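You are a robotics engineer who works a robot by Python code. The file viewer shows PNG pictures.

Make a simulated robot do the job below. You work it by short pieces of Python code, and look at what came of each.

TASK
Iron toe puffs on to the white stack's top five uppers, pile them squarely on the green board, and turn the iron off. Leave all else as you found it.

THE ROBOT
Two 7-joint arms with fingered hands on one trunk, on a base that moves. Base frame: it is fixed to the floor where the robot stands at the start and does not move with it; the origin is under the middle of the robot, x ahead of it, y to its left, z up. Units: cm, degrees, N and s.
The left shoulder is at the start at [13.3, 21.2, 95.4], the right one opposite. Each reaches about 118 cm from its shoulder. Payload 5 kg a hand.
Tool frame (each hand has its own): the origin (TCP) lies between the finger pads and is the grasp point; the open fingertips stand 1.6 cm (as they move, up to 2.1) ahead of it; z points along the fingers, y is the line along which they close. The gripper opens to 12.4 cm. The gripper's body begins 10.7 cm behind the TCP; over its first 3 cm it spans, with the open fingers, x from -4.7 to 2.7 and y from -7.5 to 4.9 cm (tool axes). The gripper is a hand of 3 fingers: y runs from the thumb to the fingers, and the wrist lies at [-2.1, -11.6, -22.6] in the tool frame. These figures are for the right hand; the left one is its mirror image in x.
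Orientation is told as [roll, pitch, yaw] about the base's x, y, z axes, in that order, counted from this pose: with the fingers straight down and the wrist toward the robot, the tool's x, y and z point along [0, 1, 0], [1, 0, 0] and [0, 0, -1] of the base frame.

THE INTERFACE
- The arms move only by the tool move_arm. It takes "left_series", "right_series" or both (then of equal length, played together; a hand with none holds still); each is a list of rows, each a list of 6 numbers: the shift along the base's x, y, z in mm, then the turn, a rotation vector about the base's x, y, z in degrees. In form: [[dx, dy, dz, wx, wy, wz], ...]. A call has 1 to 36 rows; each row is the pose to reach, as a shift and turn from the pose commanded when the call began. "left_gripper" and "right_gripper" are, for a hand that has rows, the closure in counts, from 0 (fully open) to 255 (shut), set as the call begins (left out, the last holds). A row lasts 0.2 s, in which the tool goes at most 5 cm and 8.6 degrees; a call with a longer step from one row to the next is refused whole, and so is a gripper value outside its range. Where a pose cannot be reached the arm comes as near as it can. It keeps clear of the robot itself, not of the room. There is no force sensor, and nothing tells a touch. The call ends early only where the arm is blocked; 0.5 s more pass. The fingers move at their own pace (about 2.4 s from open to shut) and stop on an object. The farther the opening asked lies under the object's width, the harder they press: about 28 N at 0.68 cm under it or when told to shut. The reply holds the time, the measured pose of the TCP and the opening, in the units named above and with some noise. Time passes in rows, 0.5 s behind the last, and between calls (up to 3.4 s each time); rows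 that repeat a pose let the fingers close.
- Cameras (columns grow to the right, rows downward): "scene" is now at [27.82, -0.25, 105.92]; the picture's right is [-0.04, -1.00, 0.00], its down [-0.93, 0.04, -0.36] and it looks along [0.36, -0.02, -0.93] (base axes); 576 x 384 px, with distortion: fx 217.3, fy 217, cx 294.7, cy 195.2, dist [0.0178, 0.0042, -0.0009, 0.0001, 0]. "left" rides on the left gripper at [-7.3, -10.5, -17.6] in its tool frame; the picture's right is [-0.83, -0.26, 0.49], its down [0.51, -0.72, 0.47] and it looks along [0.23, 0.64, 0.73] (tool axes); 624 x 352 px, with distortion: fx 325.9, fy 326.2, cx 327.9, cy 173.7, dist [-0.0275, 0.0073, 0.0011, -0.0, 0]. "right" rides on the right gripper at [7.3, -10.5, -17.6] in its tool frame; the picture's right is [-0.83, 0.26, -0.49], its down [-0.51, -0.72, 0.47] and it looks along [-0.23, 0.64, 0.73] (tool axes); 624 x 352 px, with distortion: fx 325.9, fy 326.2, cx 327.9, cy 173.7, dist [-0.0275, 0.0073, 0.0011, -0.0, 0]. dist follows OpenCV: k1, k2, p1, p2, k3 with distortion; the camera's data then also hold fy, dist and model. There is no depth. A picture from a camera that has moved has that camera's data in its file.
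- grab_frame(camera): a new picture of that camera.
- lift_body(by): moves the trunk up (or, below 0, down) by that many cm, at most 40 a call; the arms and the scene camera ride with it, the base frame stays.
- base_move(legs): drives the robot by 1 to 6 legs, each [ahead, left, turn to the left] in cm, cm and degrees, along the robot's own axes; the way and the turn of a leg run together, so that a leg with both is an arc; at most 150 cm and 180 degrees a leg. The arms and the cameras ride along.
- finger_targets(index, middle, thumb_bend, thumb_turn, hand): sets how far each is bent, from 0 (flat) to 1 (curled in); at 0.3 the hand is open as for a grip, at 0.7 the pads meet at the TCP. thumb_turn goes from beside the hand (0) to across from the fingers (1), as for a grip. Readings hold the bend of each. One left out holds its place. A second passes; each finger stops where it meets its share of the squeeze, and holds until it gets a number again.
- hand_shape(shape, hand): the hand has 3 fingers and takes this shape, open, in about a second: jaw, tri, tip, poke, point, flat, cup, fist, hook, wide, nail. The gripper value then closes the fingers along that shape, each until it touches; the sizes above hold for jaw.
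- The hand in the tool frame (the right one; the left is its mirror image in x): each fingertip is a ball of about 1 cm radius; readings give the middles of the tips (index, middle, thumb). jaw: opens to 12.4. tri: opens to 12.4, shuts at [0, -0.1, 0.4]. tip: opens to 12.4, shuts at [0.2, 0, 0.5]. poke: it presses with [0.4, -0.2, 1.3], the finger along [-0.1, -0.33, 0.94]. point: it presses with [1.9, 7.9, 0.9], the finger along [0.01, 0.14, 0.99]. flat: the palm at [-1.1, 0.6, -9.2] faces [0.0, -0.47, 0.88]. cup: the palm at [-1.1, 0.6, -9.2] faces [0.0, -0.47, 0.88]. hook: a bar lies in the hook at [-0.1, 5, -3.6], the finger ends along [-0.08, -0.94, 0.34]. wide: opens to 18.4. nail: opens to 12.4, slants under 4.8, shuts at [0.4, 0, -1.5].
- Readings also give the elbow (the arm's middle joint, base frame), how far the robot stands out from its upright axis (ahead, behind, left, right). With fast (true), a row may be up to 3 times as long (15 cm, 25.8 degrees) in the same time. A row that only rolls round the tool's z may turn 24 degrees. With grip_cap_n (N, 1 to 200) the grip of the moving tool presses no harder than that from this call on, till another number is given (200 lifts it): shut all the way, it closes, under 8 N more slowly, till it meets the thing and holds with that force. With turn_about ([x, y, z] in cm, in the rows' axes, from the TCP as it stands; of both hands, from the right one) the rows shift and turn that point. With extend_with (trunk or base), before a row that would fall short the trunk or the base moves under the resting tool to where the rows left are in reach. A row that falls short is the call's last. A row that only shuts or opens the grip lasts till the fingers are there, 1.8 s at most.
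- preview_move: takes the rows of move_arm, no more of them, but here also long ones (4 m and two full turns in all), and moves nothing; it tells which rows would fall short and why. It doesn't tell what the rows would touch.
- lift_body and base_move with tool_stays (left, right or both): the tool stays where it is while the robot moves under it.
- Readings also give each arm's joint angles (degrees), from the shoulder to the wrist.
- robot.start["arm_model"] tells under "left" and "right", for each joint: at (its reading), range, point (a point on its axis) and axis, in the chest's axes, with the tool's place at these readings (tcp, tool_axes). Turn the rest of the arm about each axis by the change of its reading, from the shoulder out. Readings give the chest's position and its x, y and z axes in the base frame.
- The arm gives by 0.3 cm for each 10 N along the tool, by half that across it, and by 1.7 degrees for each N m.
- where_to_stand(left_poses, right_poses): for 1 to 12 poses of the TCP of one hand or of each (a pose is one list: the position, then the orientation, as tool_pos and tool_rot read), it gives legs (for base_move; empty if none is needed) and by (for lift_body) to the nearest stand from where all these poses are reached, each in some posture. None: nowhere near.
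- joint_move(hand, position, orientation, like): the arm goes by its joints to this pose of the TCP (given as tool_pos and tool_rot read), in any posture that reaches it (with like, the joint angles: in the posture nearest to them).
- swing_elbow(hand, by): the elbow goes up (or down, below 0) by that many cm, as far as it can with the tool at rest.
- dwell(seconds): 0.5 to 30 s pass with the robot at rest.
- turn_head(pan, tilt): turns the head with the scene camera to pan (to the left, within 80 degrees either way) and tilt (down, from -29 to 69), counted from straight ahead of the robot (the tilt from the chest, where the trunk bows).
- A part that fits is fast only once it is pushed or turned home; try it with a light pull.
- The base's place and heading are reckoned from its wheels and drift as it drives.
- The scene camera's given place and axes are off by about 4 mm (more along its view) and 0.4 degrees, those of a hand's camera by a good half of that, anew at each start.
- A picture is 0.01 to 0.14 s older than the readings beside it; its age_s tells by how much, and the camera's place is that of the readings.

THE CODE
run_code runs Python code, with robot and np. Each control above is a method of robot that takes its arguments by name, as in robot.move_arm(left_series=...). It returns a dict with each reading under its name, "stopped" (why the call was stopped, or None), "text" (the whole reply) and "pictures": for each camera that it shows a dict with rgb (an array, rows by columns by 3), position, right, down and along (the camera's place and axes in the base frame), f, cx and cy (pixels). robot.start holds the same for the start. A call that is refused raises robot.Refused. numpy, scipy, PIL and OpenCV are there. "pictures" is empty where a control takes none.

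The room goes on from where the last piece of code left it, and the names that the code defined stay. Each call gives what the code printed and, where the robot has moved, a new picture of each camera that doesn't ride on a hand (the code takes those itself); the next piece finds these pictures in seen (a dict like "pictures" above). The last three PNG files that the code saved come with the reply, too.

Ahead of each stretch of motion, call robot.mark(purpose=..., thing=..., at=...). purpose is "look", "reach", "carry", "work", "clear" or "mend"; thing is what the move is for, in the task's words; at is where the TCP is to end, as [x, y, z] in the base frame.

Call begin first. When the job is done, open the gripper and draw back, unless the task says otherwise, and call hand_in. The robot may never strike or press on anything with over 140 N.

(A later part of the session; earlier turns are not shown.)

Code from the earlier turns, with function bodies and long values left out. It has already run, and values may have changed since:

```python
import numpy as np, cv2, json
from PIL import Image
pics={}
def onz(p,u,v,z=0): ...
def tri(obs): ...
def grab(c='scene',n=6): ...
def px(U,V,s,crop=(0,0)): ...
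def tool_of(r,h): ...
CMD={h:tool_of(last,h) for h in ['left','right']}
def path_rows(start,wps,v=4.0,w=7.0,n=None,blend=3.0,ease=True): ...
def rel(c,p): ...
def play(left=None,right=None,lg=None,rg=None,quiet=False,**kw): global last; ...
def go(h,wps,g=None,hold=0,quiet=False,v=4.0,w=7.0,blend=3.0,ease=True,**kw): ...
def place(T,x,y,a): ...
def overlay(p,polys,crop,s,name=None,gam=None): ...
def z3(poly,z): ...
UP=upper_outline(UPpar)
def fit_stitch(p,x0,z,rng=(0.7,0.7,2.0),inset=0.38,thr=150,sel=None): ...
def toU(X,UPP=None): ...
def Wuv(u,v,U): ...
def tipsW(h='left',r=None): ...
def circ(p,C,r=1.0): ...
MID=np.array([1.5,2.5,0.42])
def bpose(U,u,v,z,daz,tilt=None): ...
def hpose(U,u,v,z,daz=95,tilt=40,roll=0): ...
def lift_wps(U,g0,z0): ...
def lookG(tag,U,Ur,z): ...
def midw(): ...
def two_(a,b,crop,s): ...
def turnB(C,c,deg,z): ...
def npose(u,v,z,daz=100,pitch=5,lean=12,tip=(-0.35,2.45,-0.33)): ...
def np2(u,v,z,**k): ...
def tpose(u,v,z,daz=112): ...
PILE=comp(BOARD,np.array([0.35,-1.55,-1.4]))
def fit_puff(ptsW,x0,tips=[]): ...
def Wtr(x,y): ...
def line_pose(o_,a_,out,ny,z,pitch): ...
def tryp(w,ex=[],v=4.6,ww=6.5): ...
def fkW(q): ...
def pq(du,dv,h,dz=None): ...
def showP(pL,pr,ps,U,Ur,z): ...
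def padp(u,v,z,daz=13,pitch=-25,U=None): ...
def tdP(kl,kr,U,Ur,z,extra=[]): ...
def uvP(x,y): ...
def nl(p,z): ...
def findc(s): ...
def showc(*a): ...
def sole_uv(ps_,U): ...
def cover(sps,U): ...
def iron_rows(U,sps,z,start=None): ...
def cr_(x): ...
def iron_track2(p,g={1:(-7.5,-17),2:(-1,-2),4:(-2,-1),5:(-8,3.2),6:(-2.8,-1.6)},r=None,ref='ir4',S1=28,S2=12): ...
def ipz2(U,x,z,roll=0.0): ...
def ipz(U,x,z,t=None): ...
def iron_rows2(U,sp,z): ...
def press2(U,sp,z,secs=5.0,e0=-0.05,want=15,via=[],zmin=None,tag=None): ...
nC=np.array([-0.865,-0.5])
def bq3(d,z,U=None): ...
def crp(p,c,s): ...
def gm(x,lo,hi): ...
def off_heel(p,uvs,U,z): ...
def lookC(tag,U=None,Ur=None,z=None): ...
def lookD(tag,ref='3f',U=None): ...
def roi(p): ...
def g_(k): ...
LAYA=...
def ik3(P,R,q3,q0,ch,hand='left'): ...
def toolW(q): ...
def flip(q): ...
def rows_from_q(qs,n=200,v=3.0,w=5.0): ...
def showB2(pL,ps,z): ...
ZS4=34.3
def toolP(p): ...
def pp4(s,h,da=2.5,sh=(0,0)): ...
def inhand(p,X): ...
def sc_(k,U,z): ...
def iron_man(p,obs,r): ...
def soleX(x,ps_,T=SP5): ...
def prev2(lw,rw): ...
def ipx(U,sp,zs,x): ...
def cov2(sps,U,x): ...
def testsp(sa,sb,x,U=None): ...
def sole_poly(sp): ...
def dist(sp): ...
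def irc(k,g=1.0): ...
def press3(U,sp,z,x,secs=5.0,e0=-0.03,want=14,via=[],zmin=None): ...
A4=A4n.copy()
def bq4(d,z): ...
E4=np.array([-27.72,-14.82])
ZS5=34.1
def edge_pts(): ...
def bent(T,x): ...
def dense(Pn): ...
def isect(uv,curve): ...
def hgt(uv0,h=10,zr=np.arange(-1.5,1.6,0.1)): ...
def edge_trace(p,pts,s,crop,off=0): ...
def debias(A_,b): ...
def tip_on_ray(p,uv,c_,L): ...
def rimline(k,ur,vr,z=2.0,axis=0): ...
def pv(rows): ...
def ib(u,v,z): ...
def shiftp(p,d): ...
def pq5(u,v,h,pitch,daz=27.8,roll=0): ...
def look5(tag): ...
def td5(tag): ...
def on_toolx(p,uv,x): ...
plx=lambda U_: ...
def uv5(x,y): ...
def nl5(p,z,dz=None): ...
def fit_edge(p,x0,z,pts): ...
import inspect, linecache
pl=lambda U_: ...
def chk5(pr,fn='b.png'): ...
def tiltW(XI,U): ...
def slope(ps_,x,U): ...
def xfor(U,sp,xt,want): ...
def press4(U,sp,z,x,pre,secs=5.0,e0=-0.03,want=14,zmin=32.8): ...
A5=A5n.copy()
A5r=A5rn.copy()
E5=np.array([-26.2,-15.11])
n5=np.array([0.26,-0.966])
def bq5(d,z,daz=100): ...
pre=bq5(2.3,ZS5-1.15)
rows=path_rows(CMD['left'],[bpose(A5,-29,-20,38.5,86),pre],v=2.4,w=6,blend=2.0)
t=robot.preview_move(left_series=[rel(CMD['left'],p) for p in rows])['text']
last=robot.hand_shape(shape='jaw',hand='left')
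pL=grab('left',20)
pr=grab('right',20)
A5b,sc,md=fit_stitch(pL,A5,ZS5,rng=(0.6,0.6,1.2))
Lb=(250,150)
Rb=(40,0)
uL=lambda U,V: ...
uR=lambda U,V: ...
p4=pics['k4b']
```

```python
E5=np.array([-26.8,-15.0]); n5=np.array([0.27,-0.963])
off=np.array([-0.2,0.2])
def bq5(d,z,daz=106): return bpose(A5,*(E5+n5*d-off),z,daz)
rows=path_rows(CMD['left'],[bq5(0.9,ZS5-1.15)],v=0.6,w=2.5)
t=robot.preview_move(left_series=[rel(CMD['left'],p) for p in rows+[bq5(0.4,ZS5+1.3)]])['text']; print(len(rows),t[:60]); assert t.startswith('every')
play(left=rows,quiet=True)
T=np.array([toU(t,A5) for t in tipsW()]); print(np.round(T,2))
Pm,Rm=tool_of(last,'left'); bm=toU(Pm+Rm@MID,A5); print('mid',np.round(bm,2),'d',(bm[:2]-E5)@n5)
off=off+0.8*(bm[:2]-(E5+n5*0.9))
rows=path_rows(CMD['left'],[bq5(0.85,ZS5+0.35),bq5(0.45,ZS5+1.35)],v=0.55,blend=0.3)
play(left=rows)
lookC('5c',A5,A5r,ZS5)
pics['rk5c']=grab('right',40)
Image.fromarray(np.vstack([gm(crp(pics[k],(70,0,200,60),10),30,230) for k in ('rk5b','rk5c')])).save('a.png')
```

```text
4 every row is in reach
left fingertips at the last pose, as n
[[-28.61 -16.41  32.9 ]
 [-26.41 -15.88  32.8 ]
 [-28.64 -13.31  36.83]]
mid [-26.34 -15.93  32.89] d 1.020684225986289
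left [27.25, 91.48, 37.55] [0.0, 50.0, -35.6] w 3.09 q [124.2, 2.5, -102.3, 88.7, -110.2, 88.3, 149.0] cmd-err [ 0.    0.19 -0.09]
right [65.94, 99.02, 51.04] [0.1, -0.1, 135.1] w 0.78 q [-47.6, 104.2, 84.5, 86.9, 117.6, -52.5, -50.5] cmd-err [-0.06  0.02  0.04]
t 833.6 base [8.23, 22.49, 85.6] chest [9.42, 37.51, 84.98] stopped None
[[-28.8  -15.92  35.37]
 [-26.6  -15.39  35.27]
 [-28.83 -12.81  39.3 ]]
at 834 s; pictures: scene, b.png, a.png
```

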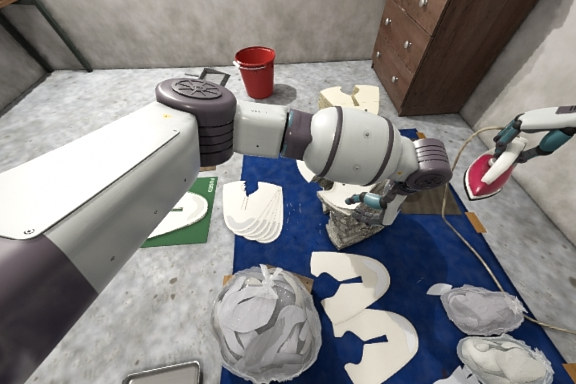

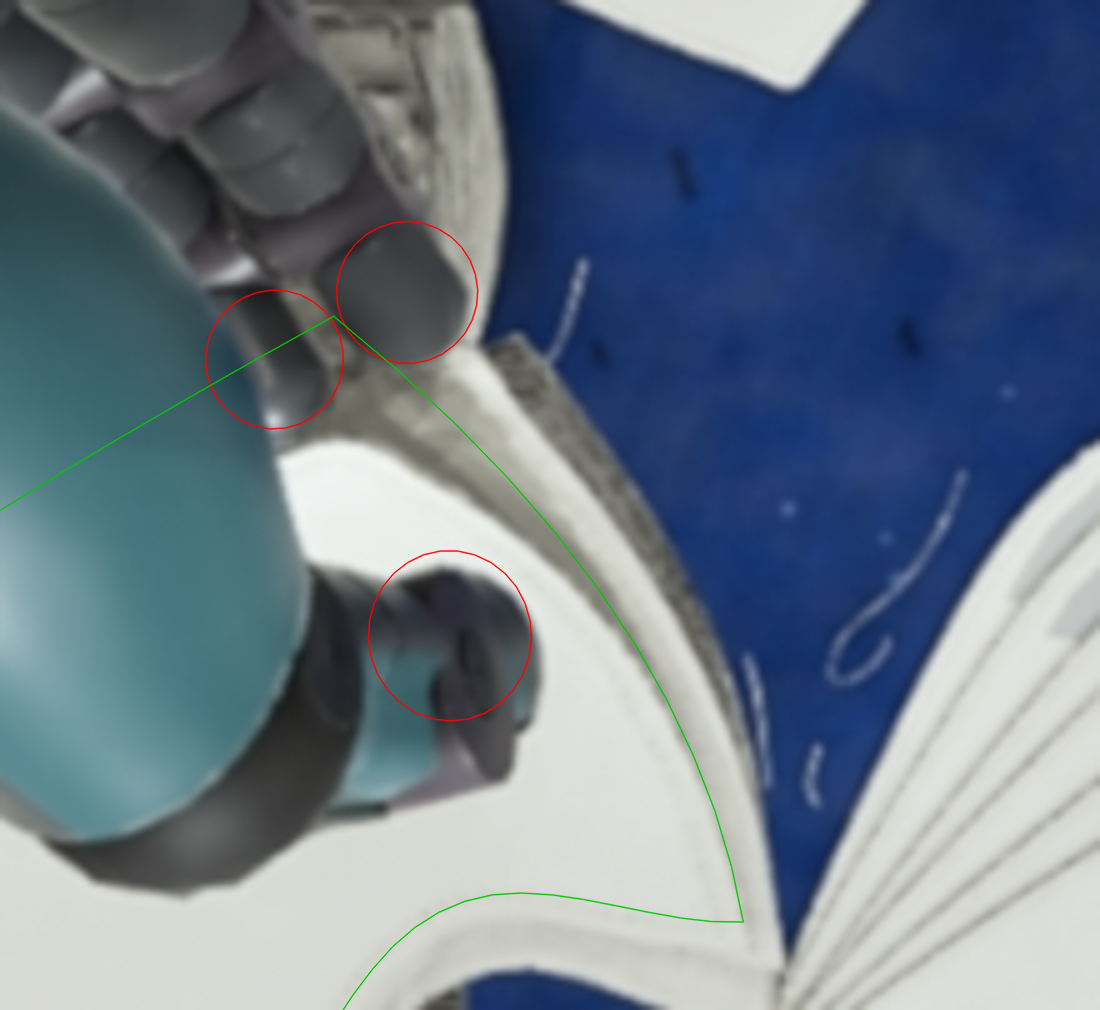

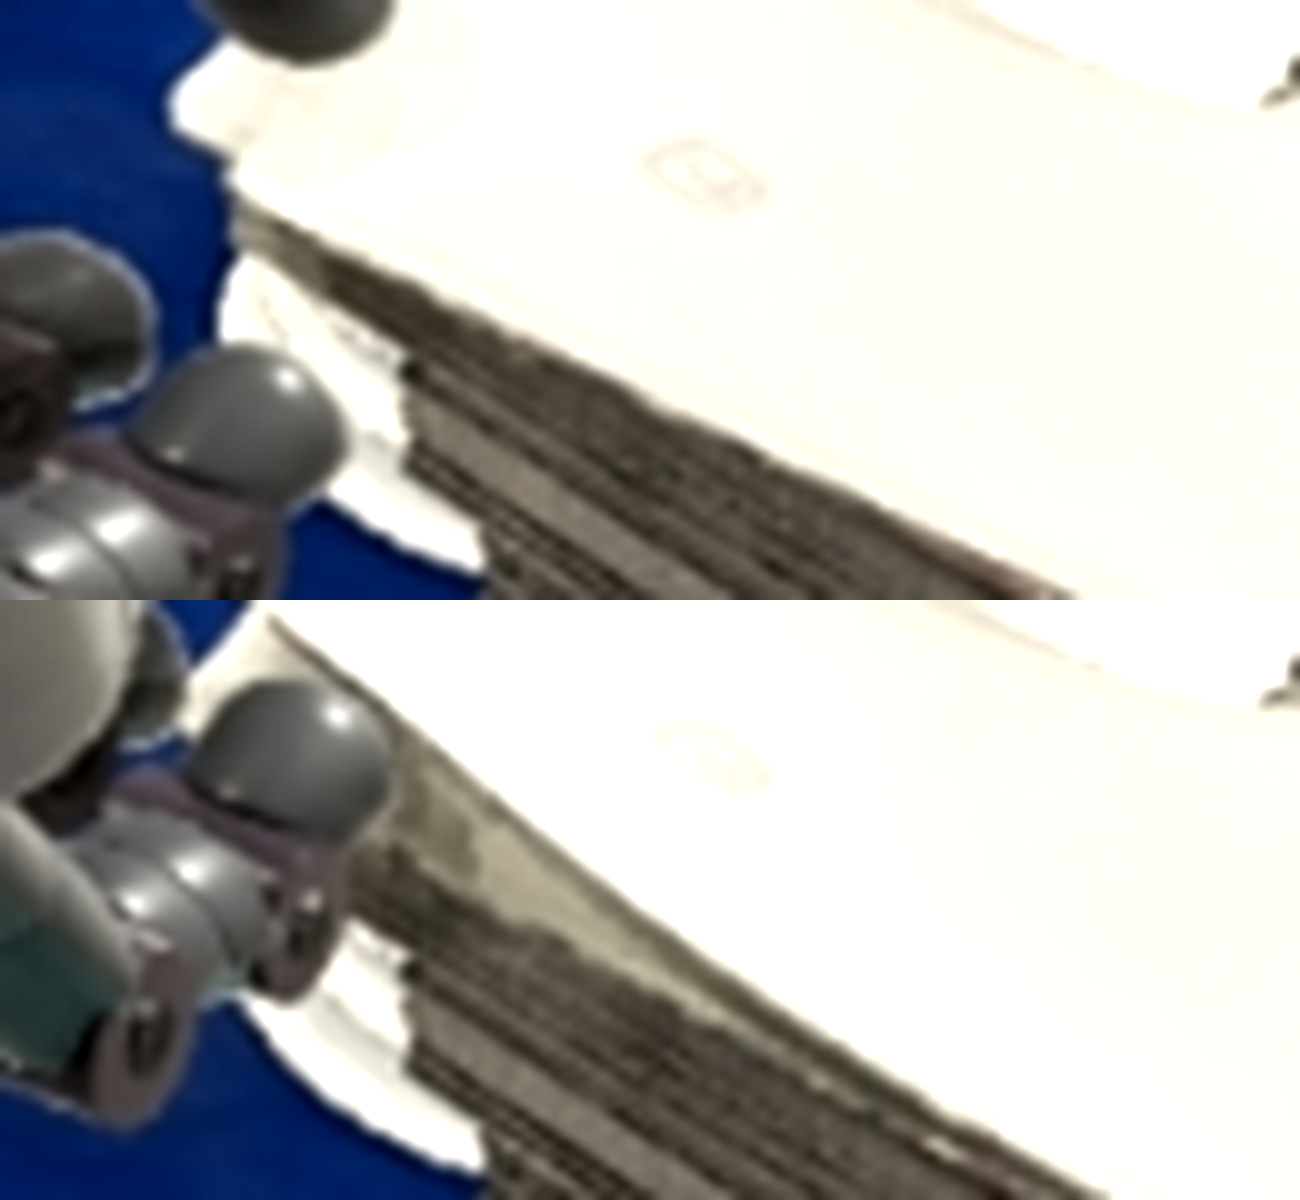

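```python
pL=pics['k5c']; pr=pics['rk5c']
X,res=tri([(pL,*px(338,436,5.0,(250,150))),(pr,*px(262,10,10,(70,0)))]); print(np.round(toU(X,A5),2),res)
Image.fromarray(np.vstack([gm(crp(pics[k],(70,0,170,40),14),20,255) for k in ('rk5c','rk4c','rk4d')])).save('a.png')
```

```text
[-27.64 -14.77  36.83] [array([ 0.3, -1.8]), array([ 1. , -0.4])]
at 834 s; pictures: a.png
```

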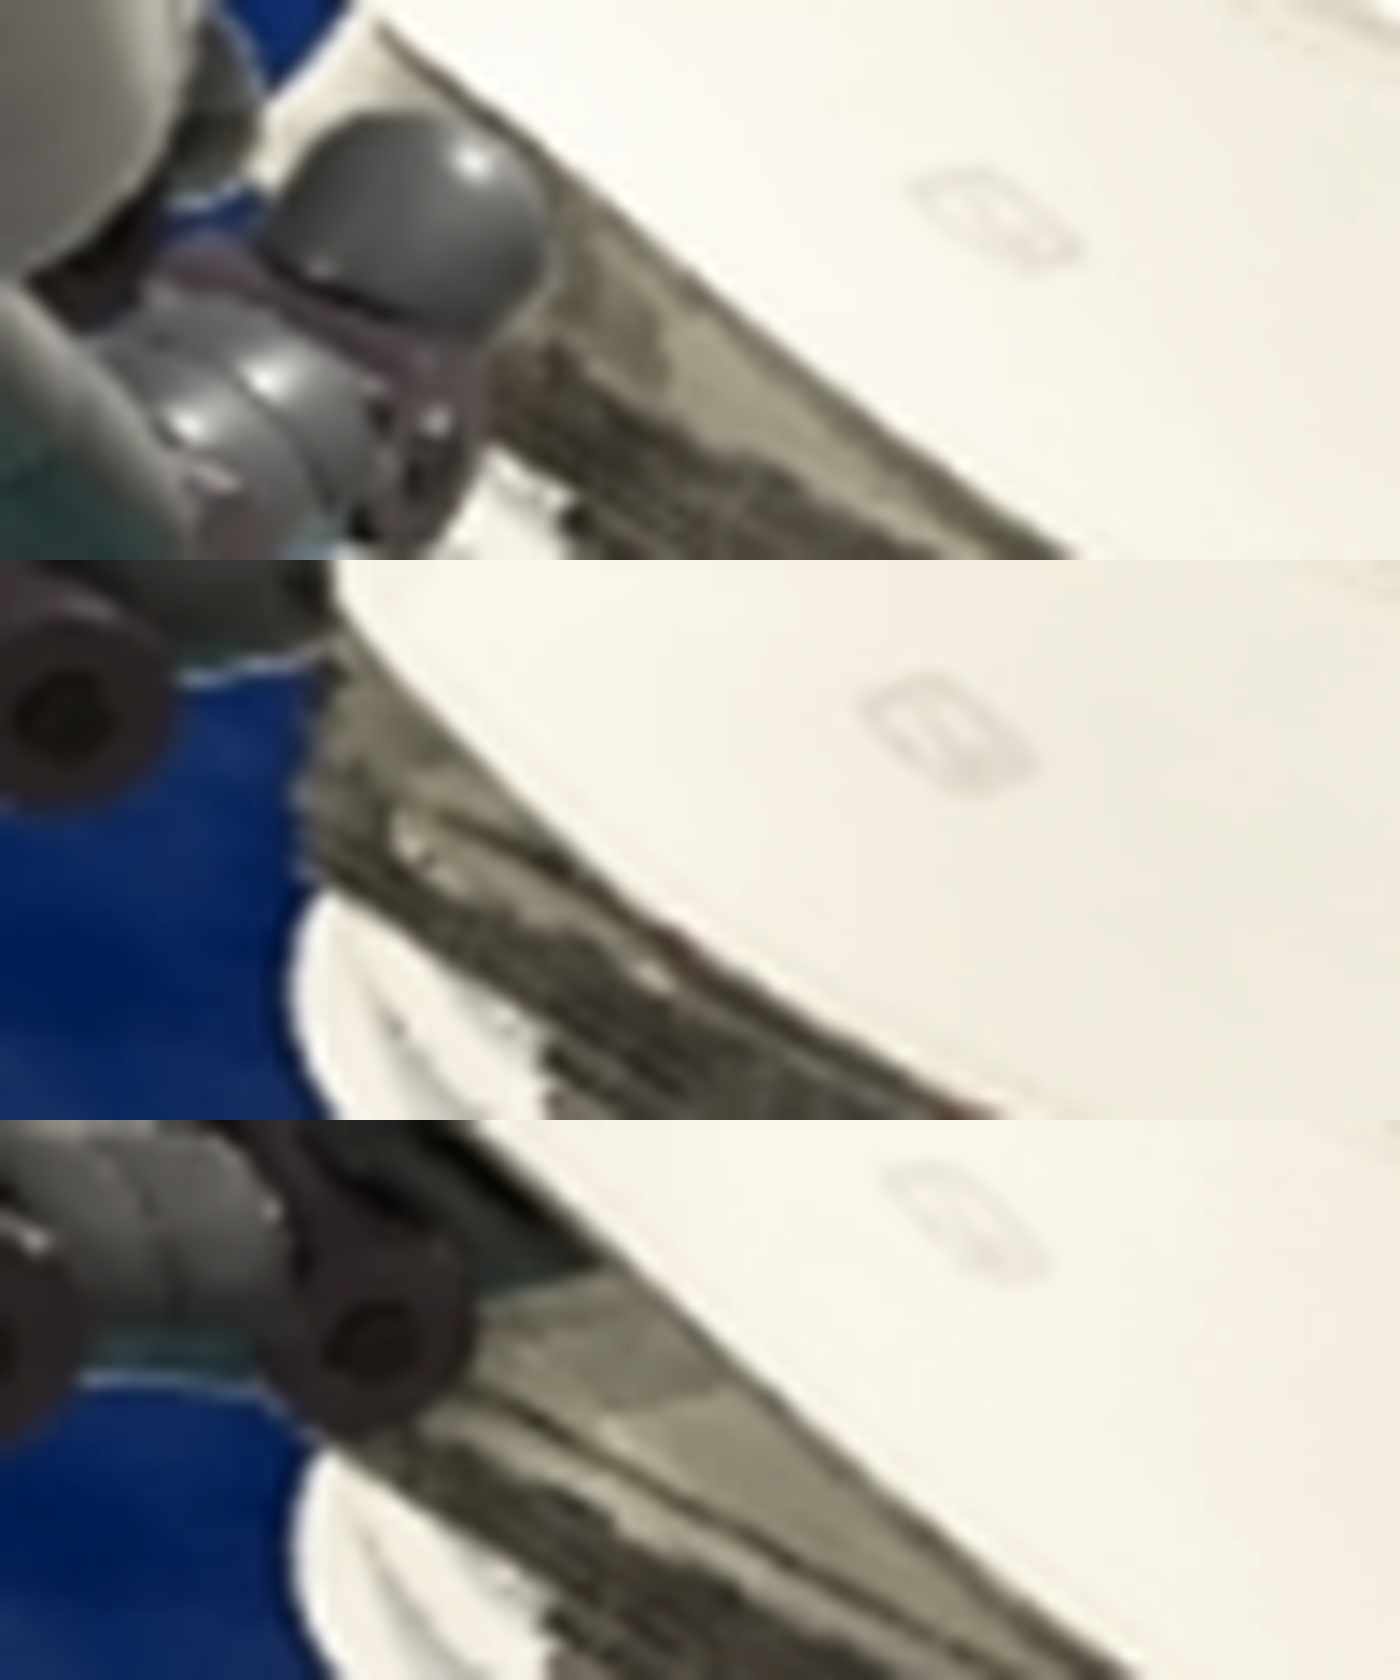

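```python
zs=ZS5+1.8
c0=toU(CMD['left'][0]+CMD['left'][1]@MID,A5); print(np.round(c0,2))
w1=[bpose(A5,c0[0]+0.05,c0[1]+0.8,ZS5+1.33,104.5),bpose(A5,c0[0]+0.35,c0[1]+1.8,ZS5+1.45,102.5)]
go('left',w1,v=0.5,blend=0.3,quiet=True)
lookC('5d',A5,A5r,ZS5)
Image.fromarray(np.vstack([gm(crp(pics[k],(70,0,350,125),5),30,255) for k in ('rk5c','rk5d')])).save('a.png')
```

```text
[-26.65 -15.58  35.45]
[[-28.6  -13.98  35.51]
 [-26.37 -13.58  35.39]
 [-28.43 -10.88  39.43]]
at 835 s; pictures: scene, b.png, a.png
```

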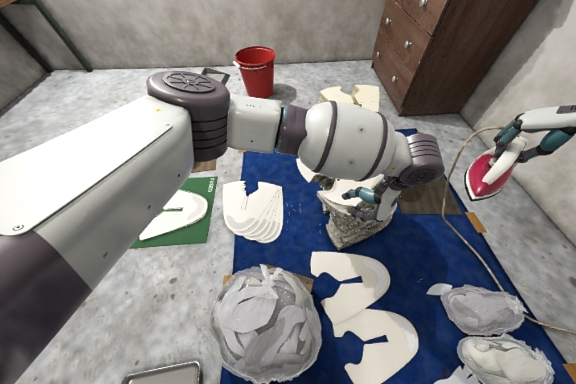

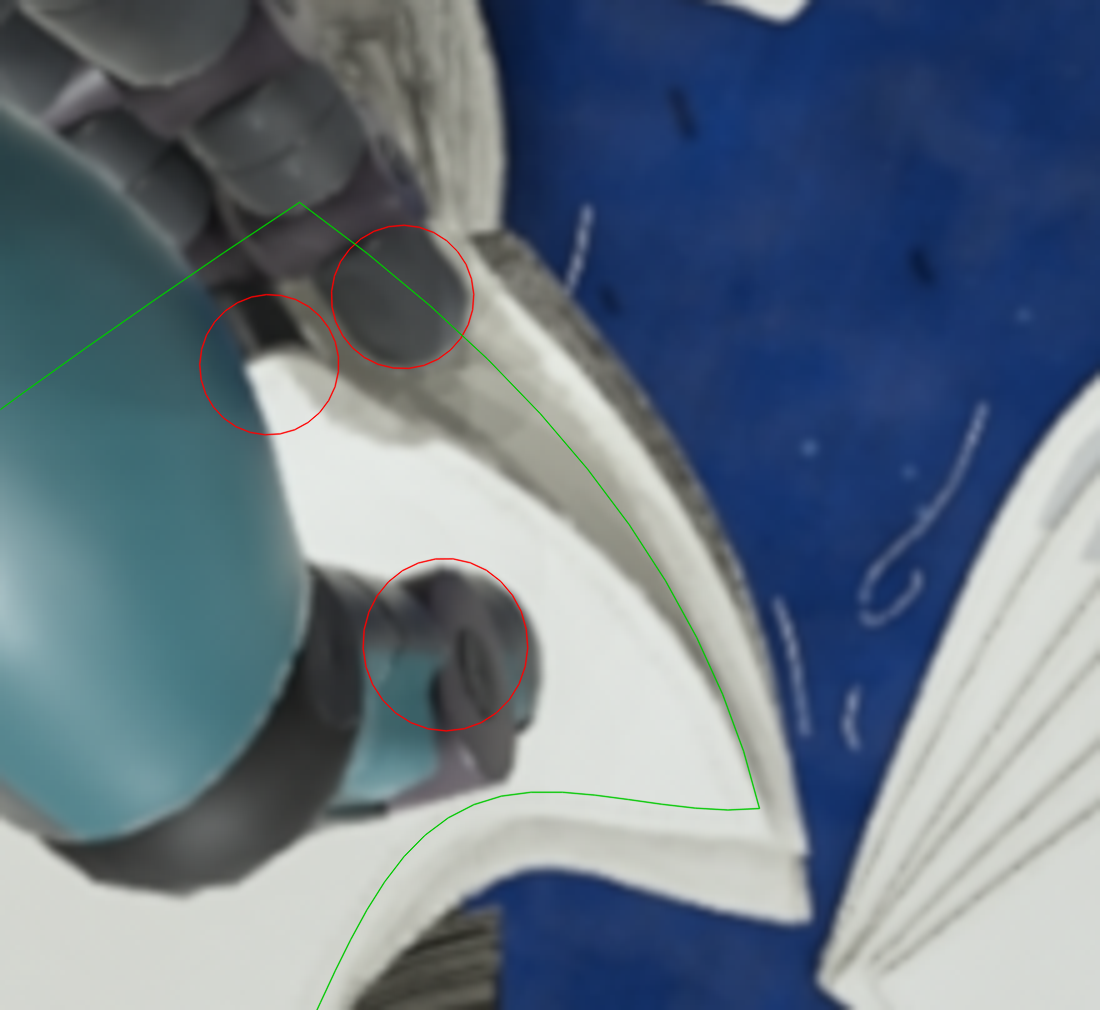

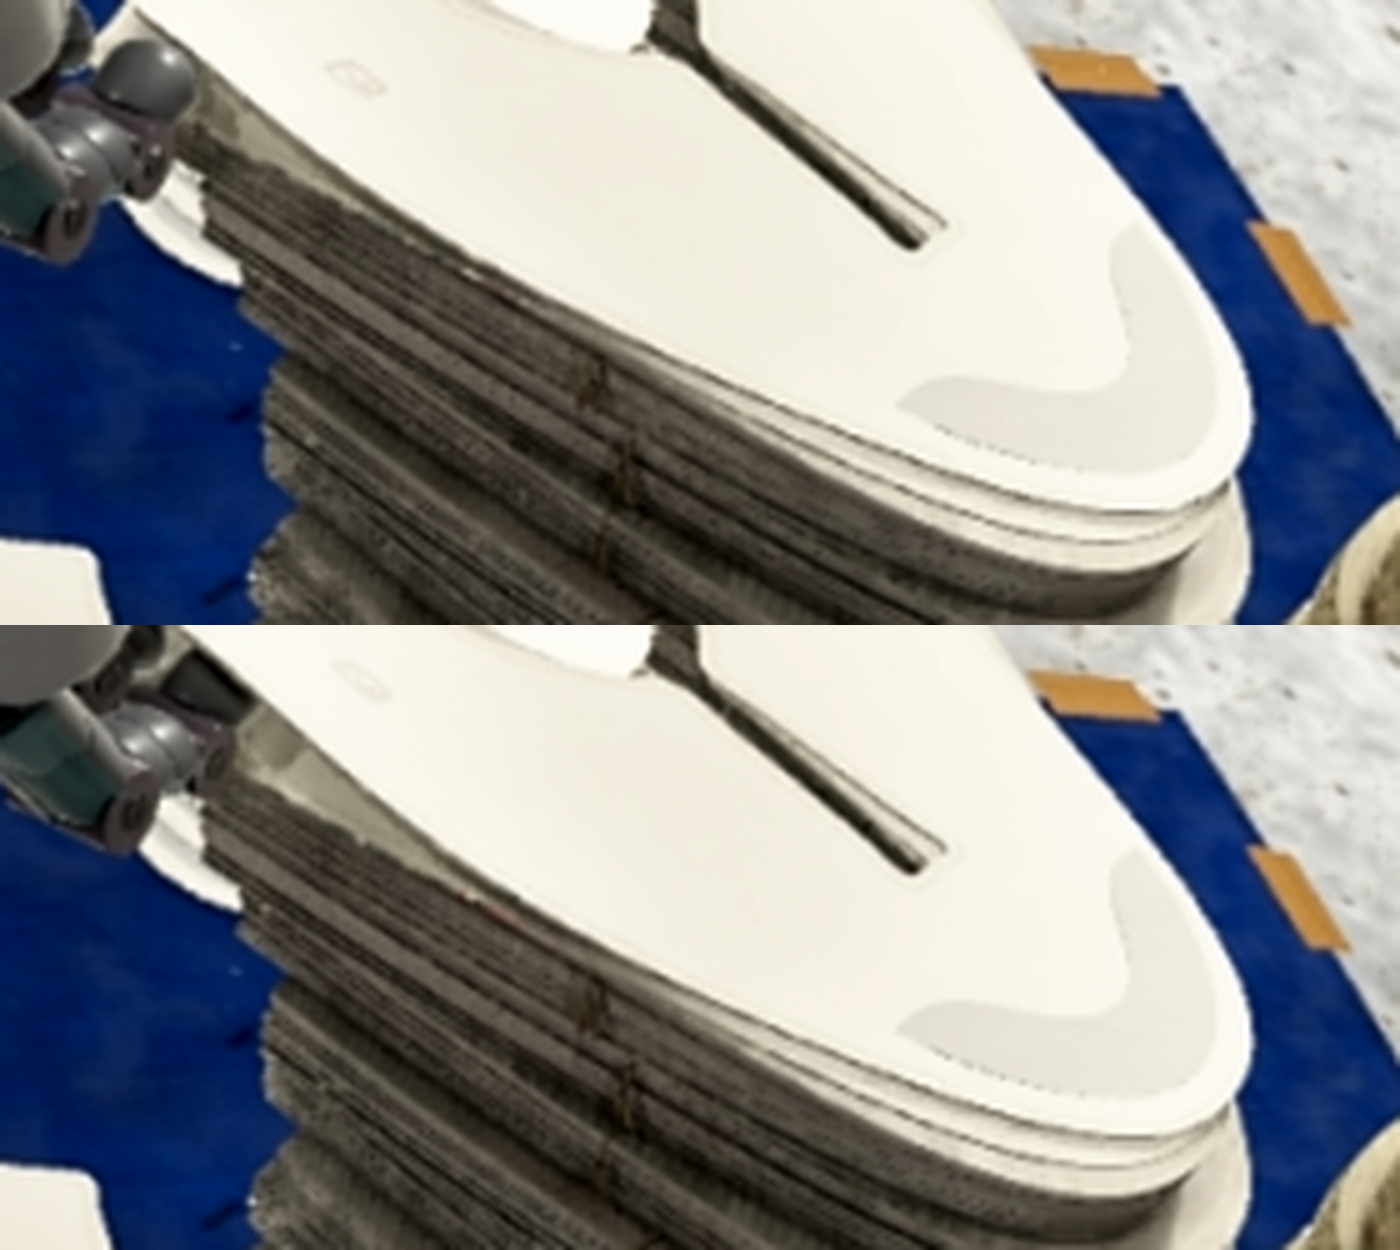

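```python
A5=np.array([40.45,120.42,37.65])
print(np.round(toU(CMD['left'][0]+CMD['left'][1]@MID,A5),2))
w1=[bpose(A5,-25.7,-13.2,zs-0.15,100.5),bpose(A5,-24.7,-12.5,zs,98.5)]
w2=[bpose(A5,-21.6,-11.2,zs,95),bpose(A5,-14.9,-8.75,zs,94),bpose(A5,-7.1,-5.4,zs-0.05,95)]
rows=path_rows(CMD['left'],w1,v=0.7,blend=0.4)[:-1]; rows+=path_rows(rows[-1],w2,v=1.7,blend=1)
t=robot.preview_move(left_series=[rel(CMD['left'],p) for p in rows])['text']; print(len(rows),t[:100]); assert t.startswith('every')
play(left=rows)
print(np.round([toU(t,A5) for t in tipsW()],2))
lookG('5',A5,A5r,ZS5)
pics['rg5']=grab('right',40)
Image.fromarray(np.vstack([np.hstack([gm(crp(pics[k],(150,35,250,95),8),30,230),gm(crp(pics[k],(265,55,335,115),8),30,250)]) for k in ('rg4','rg5')])).save('a.png')
a,b=g_('g4'),g_('g5'); im=(np.dstack([a,b,b])*255).astype(np.uint8)
Image.fromarray(im).crop((240,0,624,352)).resize((1152,1056),Image.BICUBIC).save('c.png')
```

```text
[-26.11 -13.99  35.55]
17 every row is in reach
left fingertips at the last pose, as now bent (base frame): [[36.3, 110.5, 35.
left [36.04, 111.86, 37.97] [-0.2, 50.0, -47.8] w 3.09 q [121.7, -15.5, -94.2, 40.1, -112.9, 82.1, 106.4] cmd-err [-0.11  0.12 -0.07]
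right [65.93, 99.03, 51.04] [0.1, -0.1, 135.2] w 0.78 q [-47.5, 104.2, 84.5, 86.9, 117.5, -52.5, -50.4] cmd-err [-0.07  0.03  0.04]
t 839.1 base [8.23, 22.49, 85.6] chest [9.48, 37.48, 84.88] stopped None
[[-9.44 -5.27 35.79]
 [-7.18 -5.18 35.69]
 [-8.86 -2.22 39.72]]
at 839 s; pictures: scene, b.png, a.png, c.png
```

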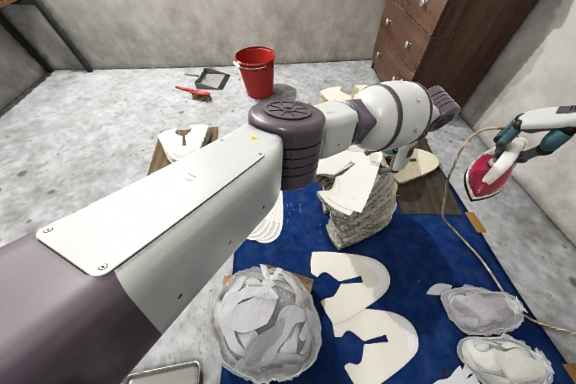

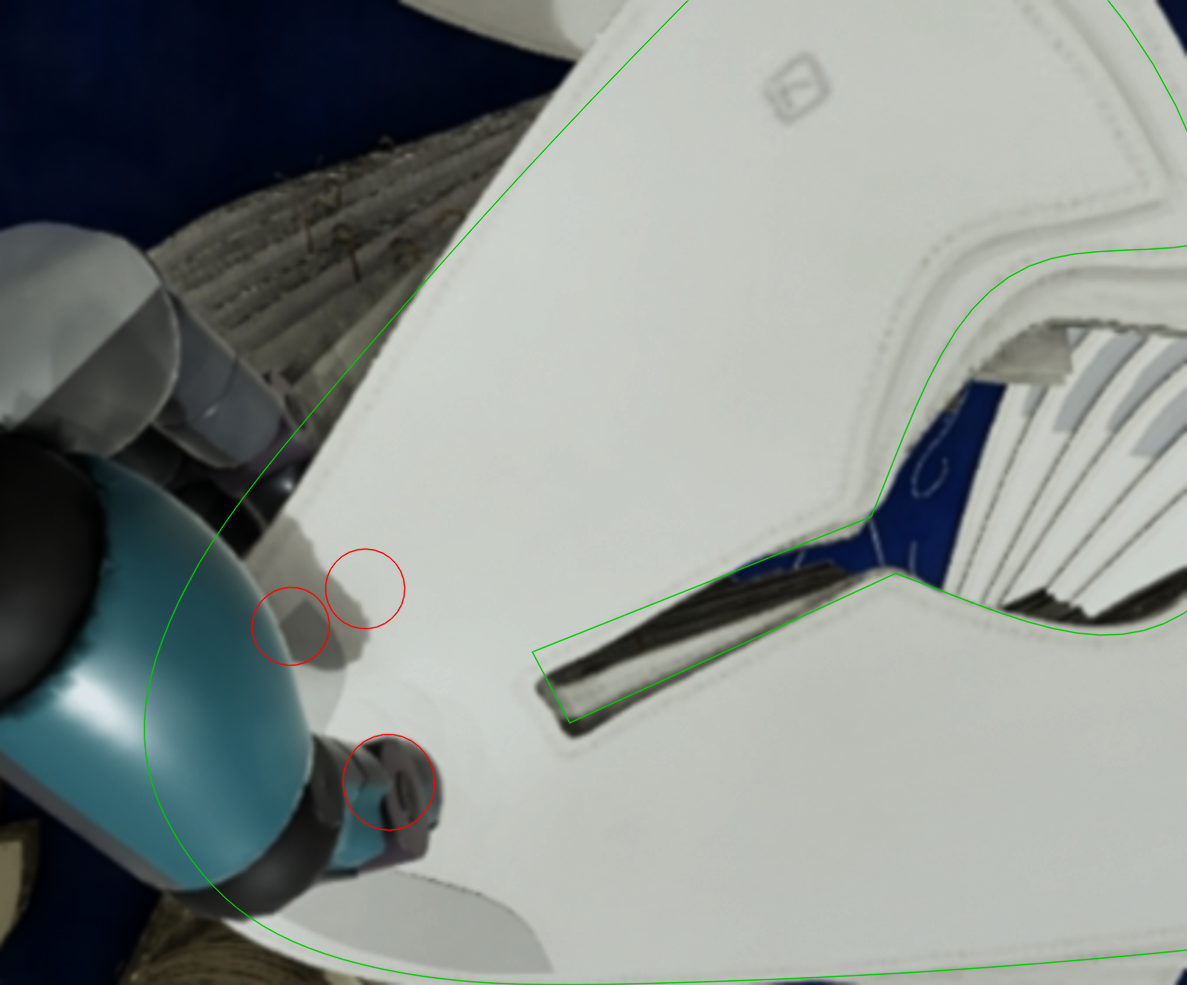

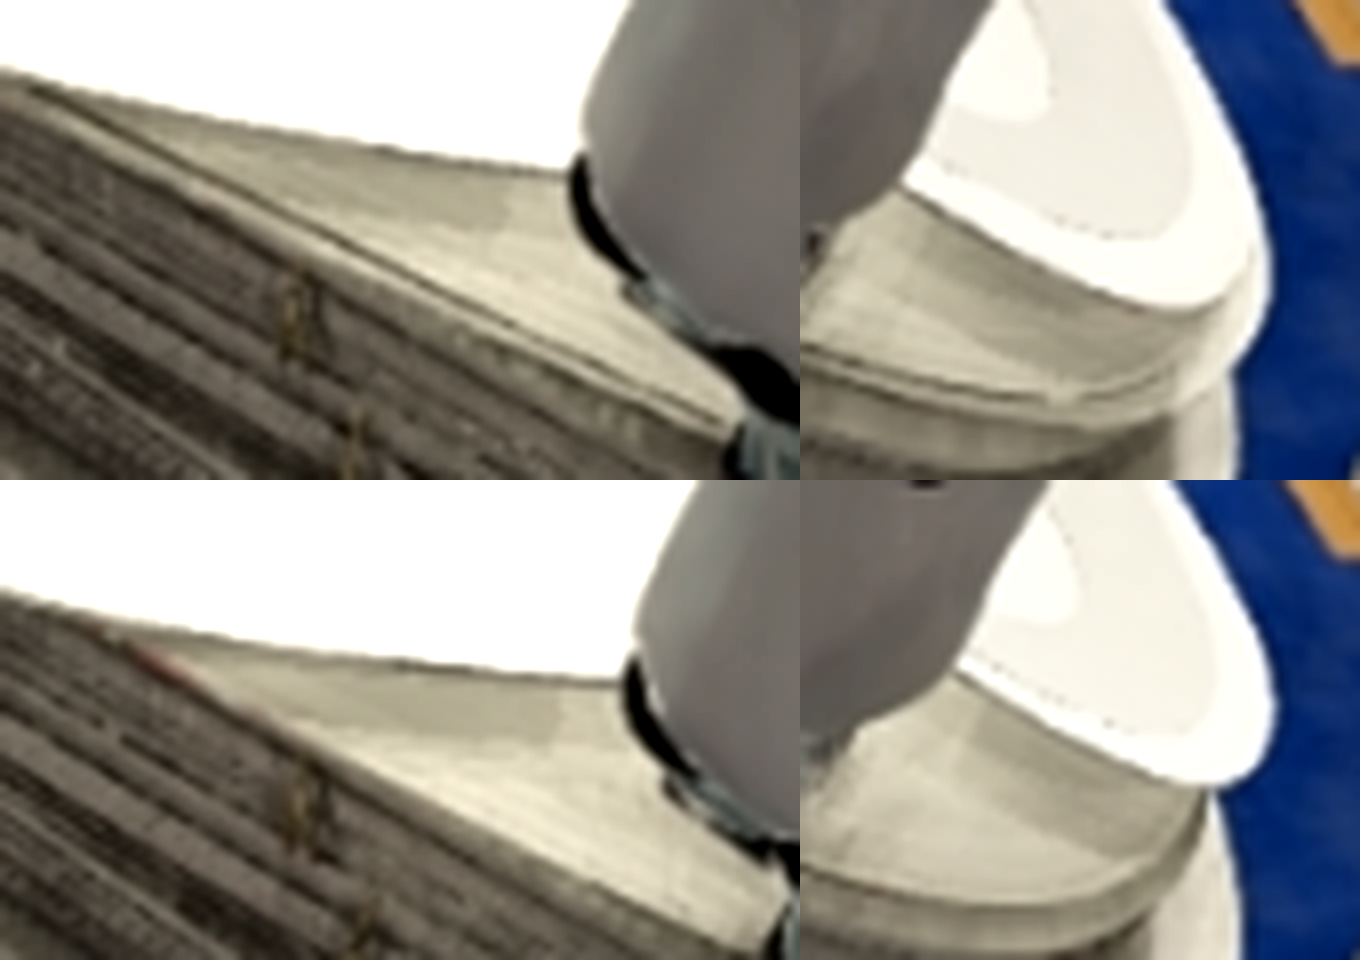

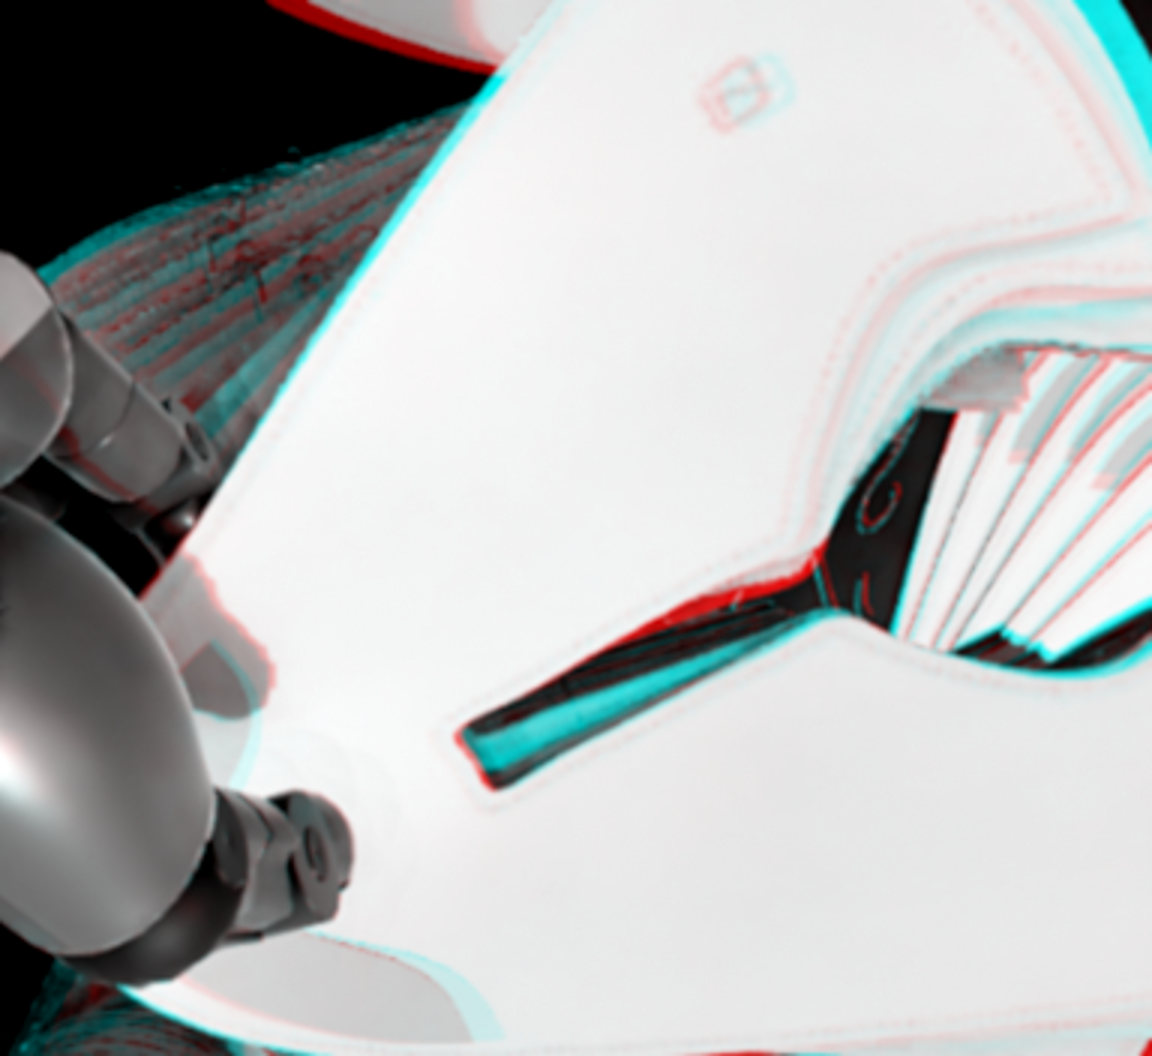

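```python
g0=toU(CMD['left'][0],A5); print(np.round(g0,2))
PH=0.88
HANG=hpose(PILE,-25.8,9.2,30.3+PH,100,32,33)
wps=lift_wps(A5,g0,ZS5)+midw()+[hpose(PILE,-24,8.5,37,100,32,33),HANG]
LW=[hpose(PILE,u,v,z+PH,a_,t_,r_) for u,v,z,a_,t_,r_ in LAYA]
rows=path_rows(CMD['left'],wps,v=6,w=9,ease=False)+LW+[hpose(PILE,-8.8,-4.7,5.6,94.5,40,0)]
t=robot.preview_move(left_series=[rel(CMD['left'],p) for p in rows])['text']; print(len(rows),t[:200]); assert t.startswith('every')
go('left',[(CMD['left'][0]+[0,0,-0.5],CMD['left'][1])],g=255,hold=3,v=0.3,grip_cap_n=8)
print(last['left_fingertips'])
pL=grab('left',6); pics['c5']=pL
robot.mark(purpose='carry',thing='upper 5',at=[float(v) for v in np.round(hpose(PILE,-8.9,-5.2,5.6,94.5,40,0)[0],1)])
rows=path_rows(CMD['left'],wps[:-1],v=3.4,w=5,blend=4)[:-1]
rows+=path_rows(rows[-1],wps[-1:],v=1.6,w=4)
play(left=rows)
pics['h5']=grab('left',4); pics['sh5']=grab('scene',14); pics['rs6']=grab('right',20)
Image.fromarray(np.vstack([two_('c4','c5',(250,0,624,352),2.2),two_('h4','h5',(250,0,624,352),2.2)])).save('b.png')
Image.fromarray(two_('sh4','sh5',(100,150,210,250),8)).save('a.png')
overlay(pics['rs6'],[(z3(place(UP,*A5r),ZS5-0.2),(0,200,0))],(50,0,350,140),4.5,'c.png',gam=1.2)
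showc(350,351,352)
```

```text
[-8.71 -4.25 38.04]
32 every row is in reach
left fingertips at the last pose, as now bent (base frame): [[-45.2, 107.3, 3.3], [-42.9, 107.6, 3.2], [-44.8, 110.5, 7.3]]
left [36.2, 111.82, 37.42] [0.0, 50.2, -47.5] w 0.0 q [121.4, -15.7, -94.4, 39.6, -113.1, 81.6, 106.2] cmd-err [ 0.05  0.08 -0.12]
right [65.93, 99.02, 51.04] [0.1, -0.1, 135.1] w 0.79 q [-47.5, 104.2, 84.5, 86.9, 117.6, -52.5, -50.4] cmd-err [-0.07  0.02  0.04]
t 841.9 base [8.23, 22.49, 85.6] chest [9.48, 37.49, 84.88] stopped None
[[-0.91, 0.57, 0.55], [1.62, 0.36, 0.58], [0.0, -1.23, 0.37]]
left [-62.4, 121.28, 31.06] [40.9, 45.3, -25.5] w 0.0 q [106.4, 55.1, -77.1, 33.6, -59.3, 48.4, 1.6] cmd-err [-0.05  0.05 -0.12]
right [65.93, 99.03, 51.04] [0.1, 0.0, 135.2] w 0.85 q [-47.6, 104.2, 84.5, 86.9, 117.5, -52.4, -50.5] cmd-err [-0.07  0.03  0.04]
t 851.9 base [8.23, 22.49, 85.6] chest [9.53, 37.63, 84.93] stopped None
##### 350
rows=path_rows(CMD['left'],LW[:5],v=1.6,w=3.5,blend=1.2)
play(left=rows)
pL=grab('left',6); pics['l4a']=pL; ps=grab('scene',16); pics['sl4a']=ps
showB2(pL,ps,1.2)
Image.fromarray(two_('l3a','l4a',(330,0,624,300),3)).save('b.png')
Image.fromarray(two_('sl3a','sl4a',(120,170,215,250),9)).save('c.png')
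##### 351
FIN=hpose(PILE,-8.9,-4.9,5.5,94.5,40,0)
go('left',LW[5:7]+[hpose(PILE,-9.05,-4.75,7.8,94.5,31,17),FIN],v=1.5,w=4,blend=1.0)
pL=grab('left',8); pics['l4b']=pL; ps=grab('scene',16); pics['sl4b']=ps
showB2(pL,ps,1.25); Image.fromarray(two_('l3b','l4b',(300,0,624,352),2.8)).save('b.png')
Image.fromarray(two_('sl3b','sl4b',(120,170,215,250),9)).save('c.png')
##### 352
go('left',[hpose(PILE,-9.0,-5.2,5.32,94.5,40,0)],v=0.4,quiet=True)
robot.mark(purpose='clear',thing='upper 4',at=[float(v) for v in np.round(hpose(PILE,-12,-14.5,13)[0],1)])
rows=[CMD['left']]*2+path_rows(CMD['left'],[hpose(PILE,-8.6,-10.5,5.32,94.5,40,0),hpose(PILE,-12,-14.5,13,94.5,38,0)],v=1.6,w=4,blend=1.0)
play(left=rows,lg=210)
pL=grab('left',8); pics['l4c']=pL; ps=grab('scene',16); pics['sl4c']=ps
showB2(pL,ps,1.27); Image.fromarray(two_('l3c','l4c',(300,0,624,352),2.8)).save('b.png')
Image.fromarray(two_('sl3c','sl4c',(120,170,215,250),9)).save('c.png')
at 856 s; pictures: scene, b.png, a.png, c.png
```

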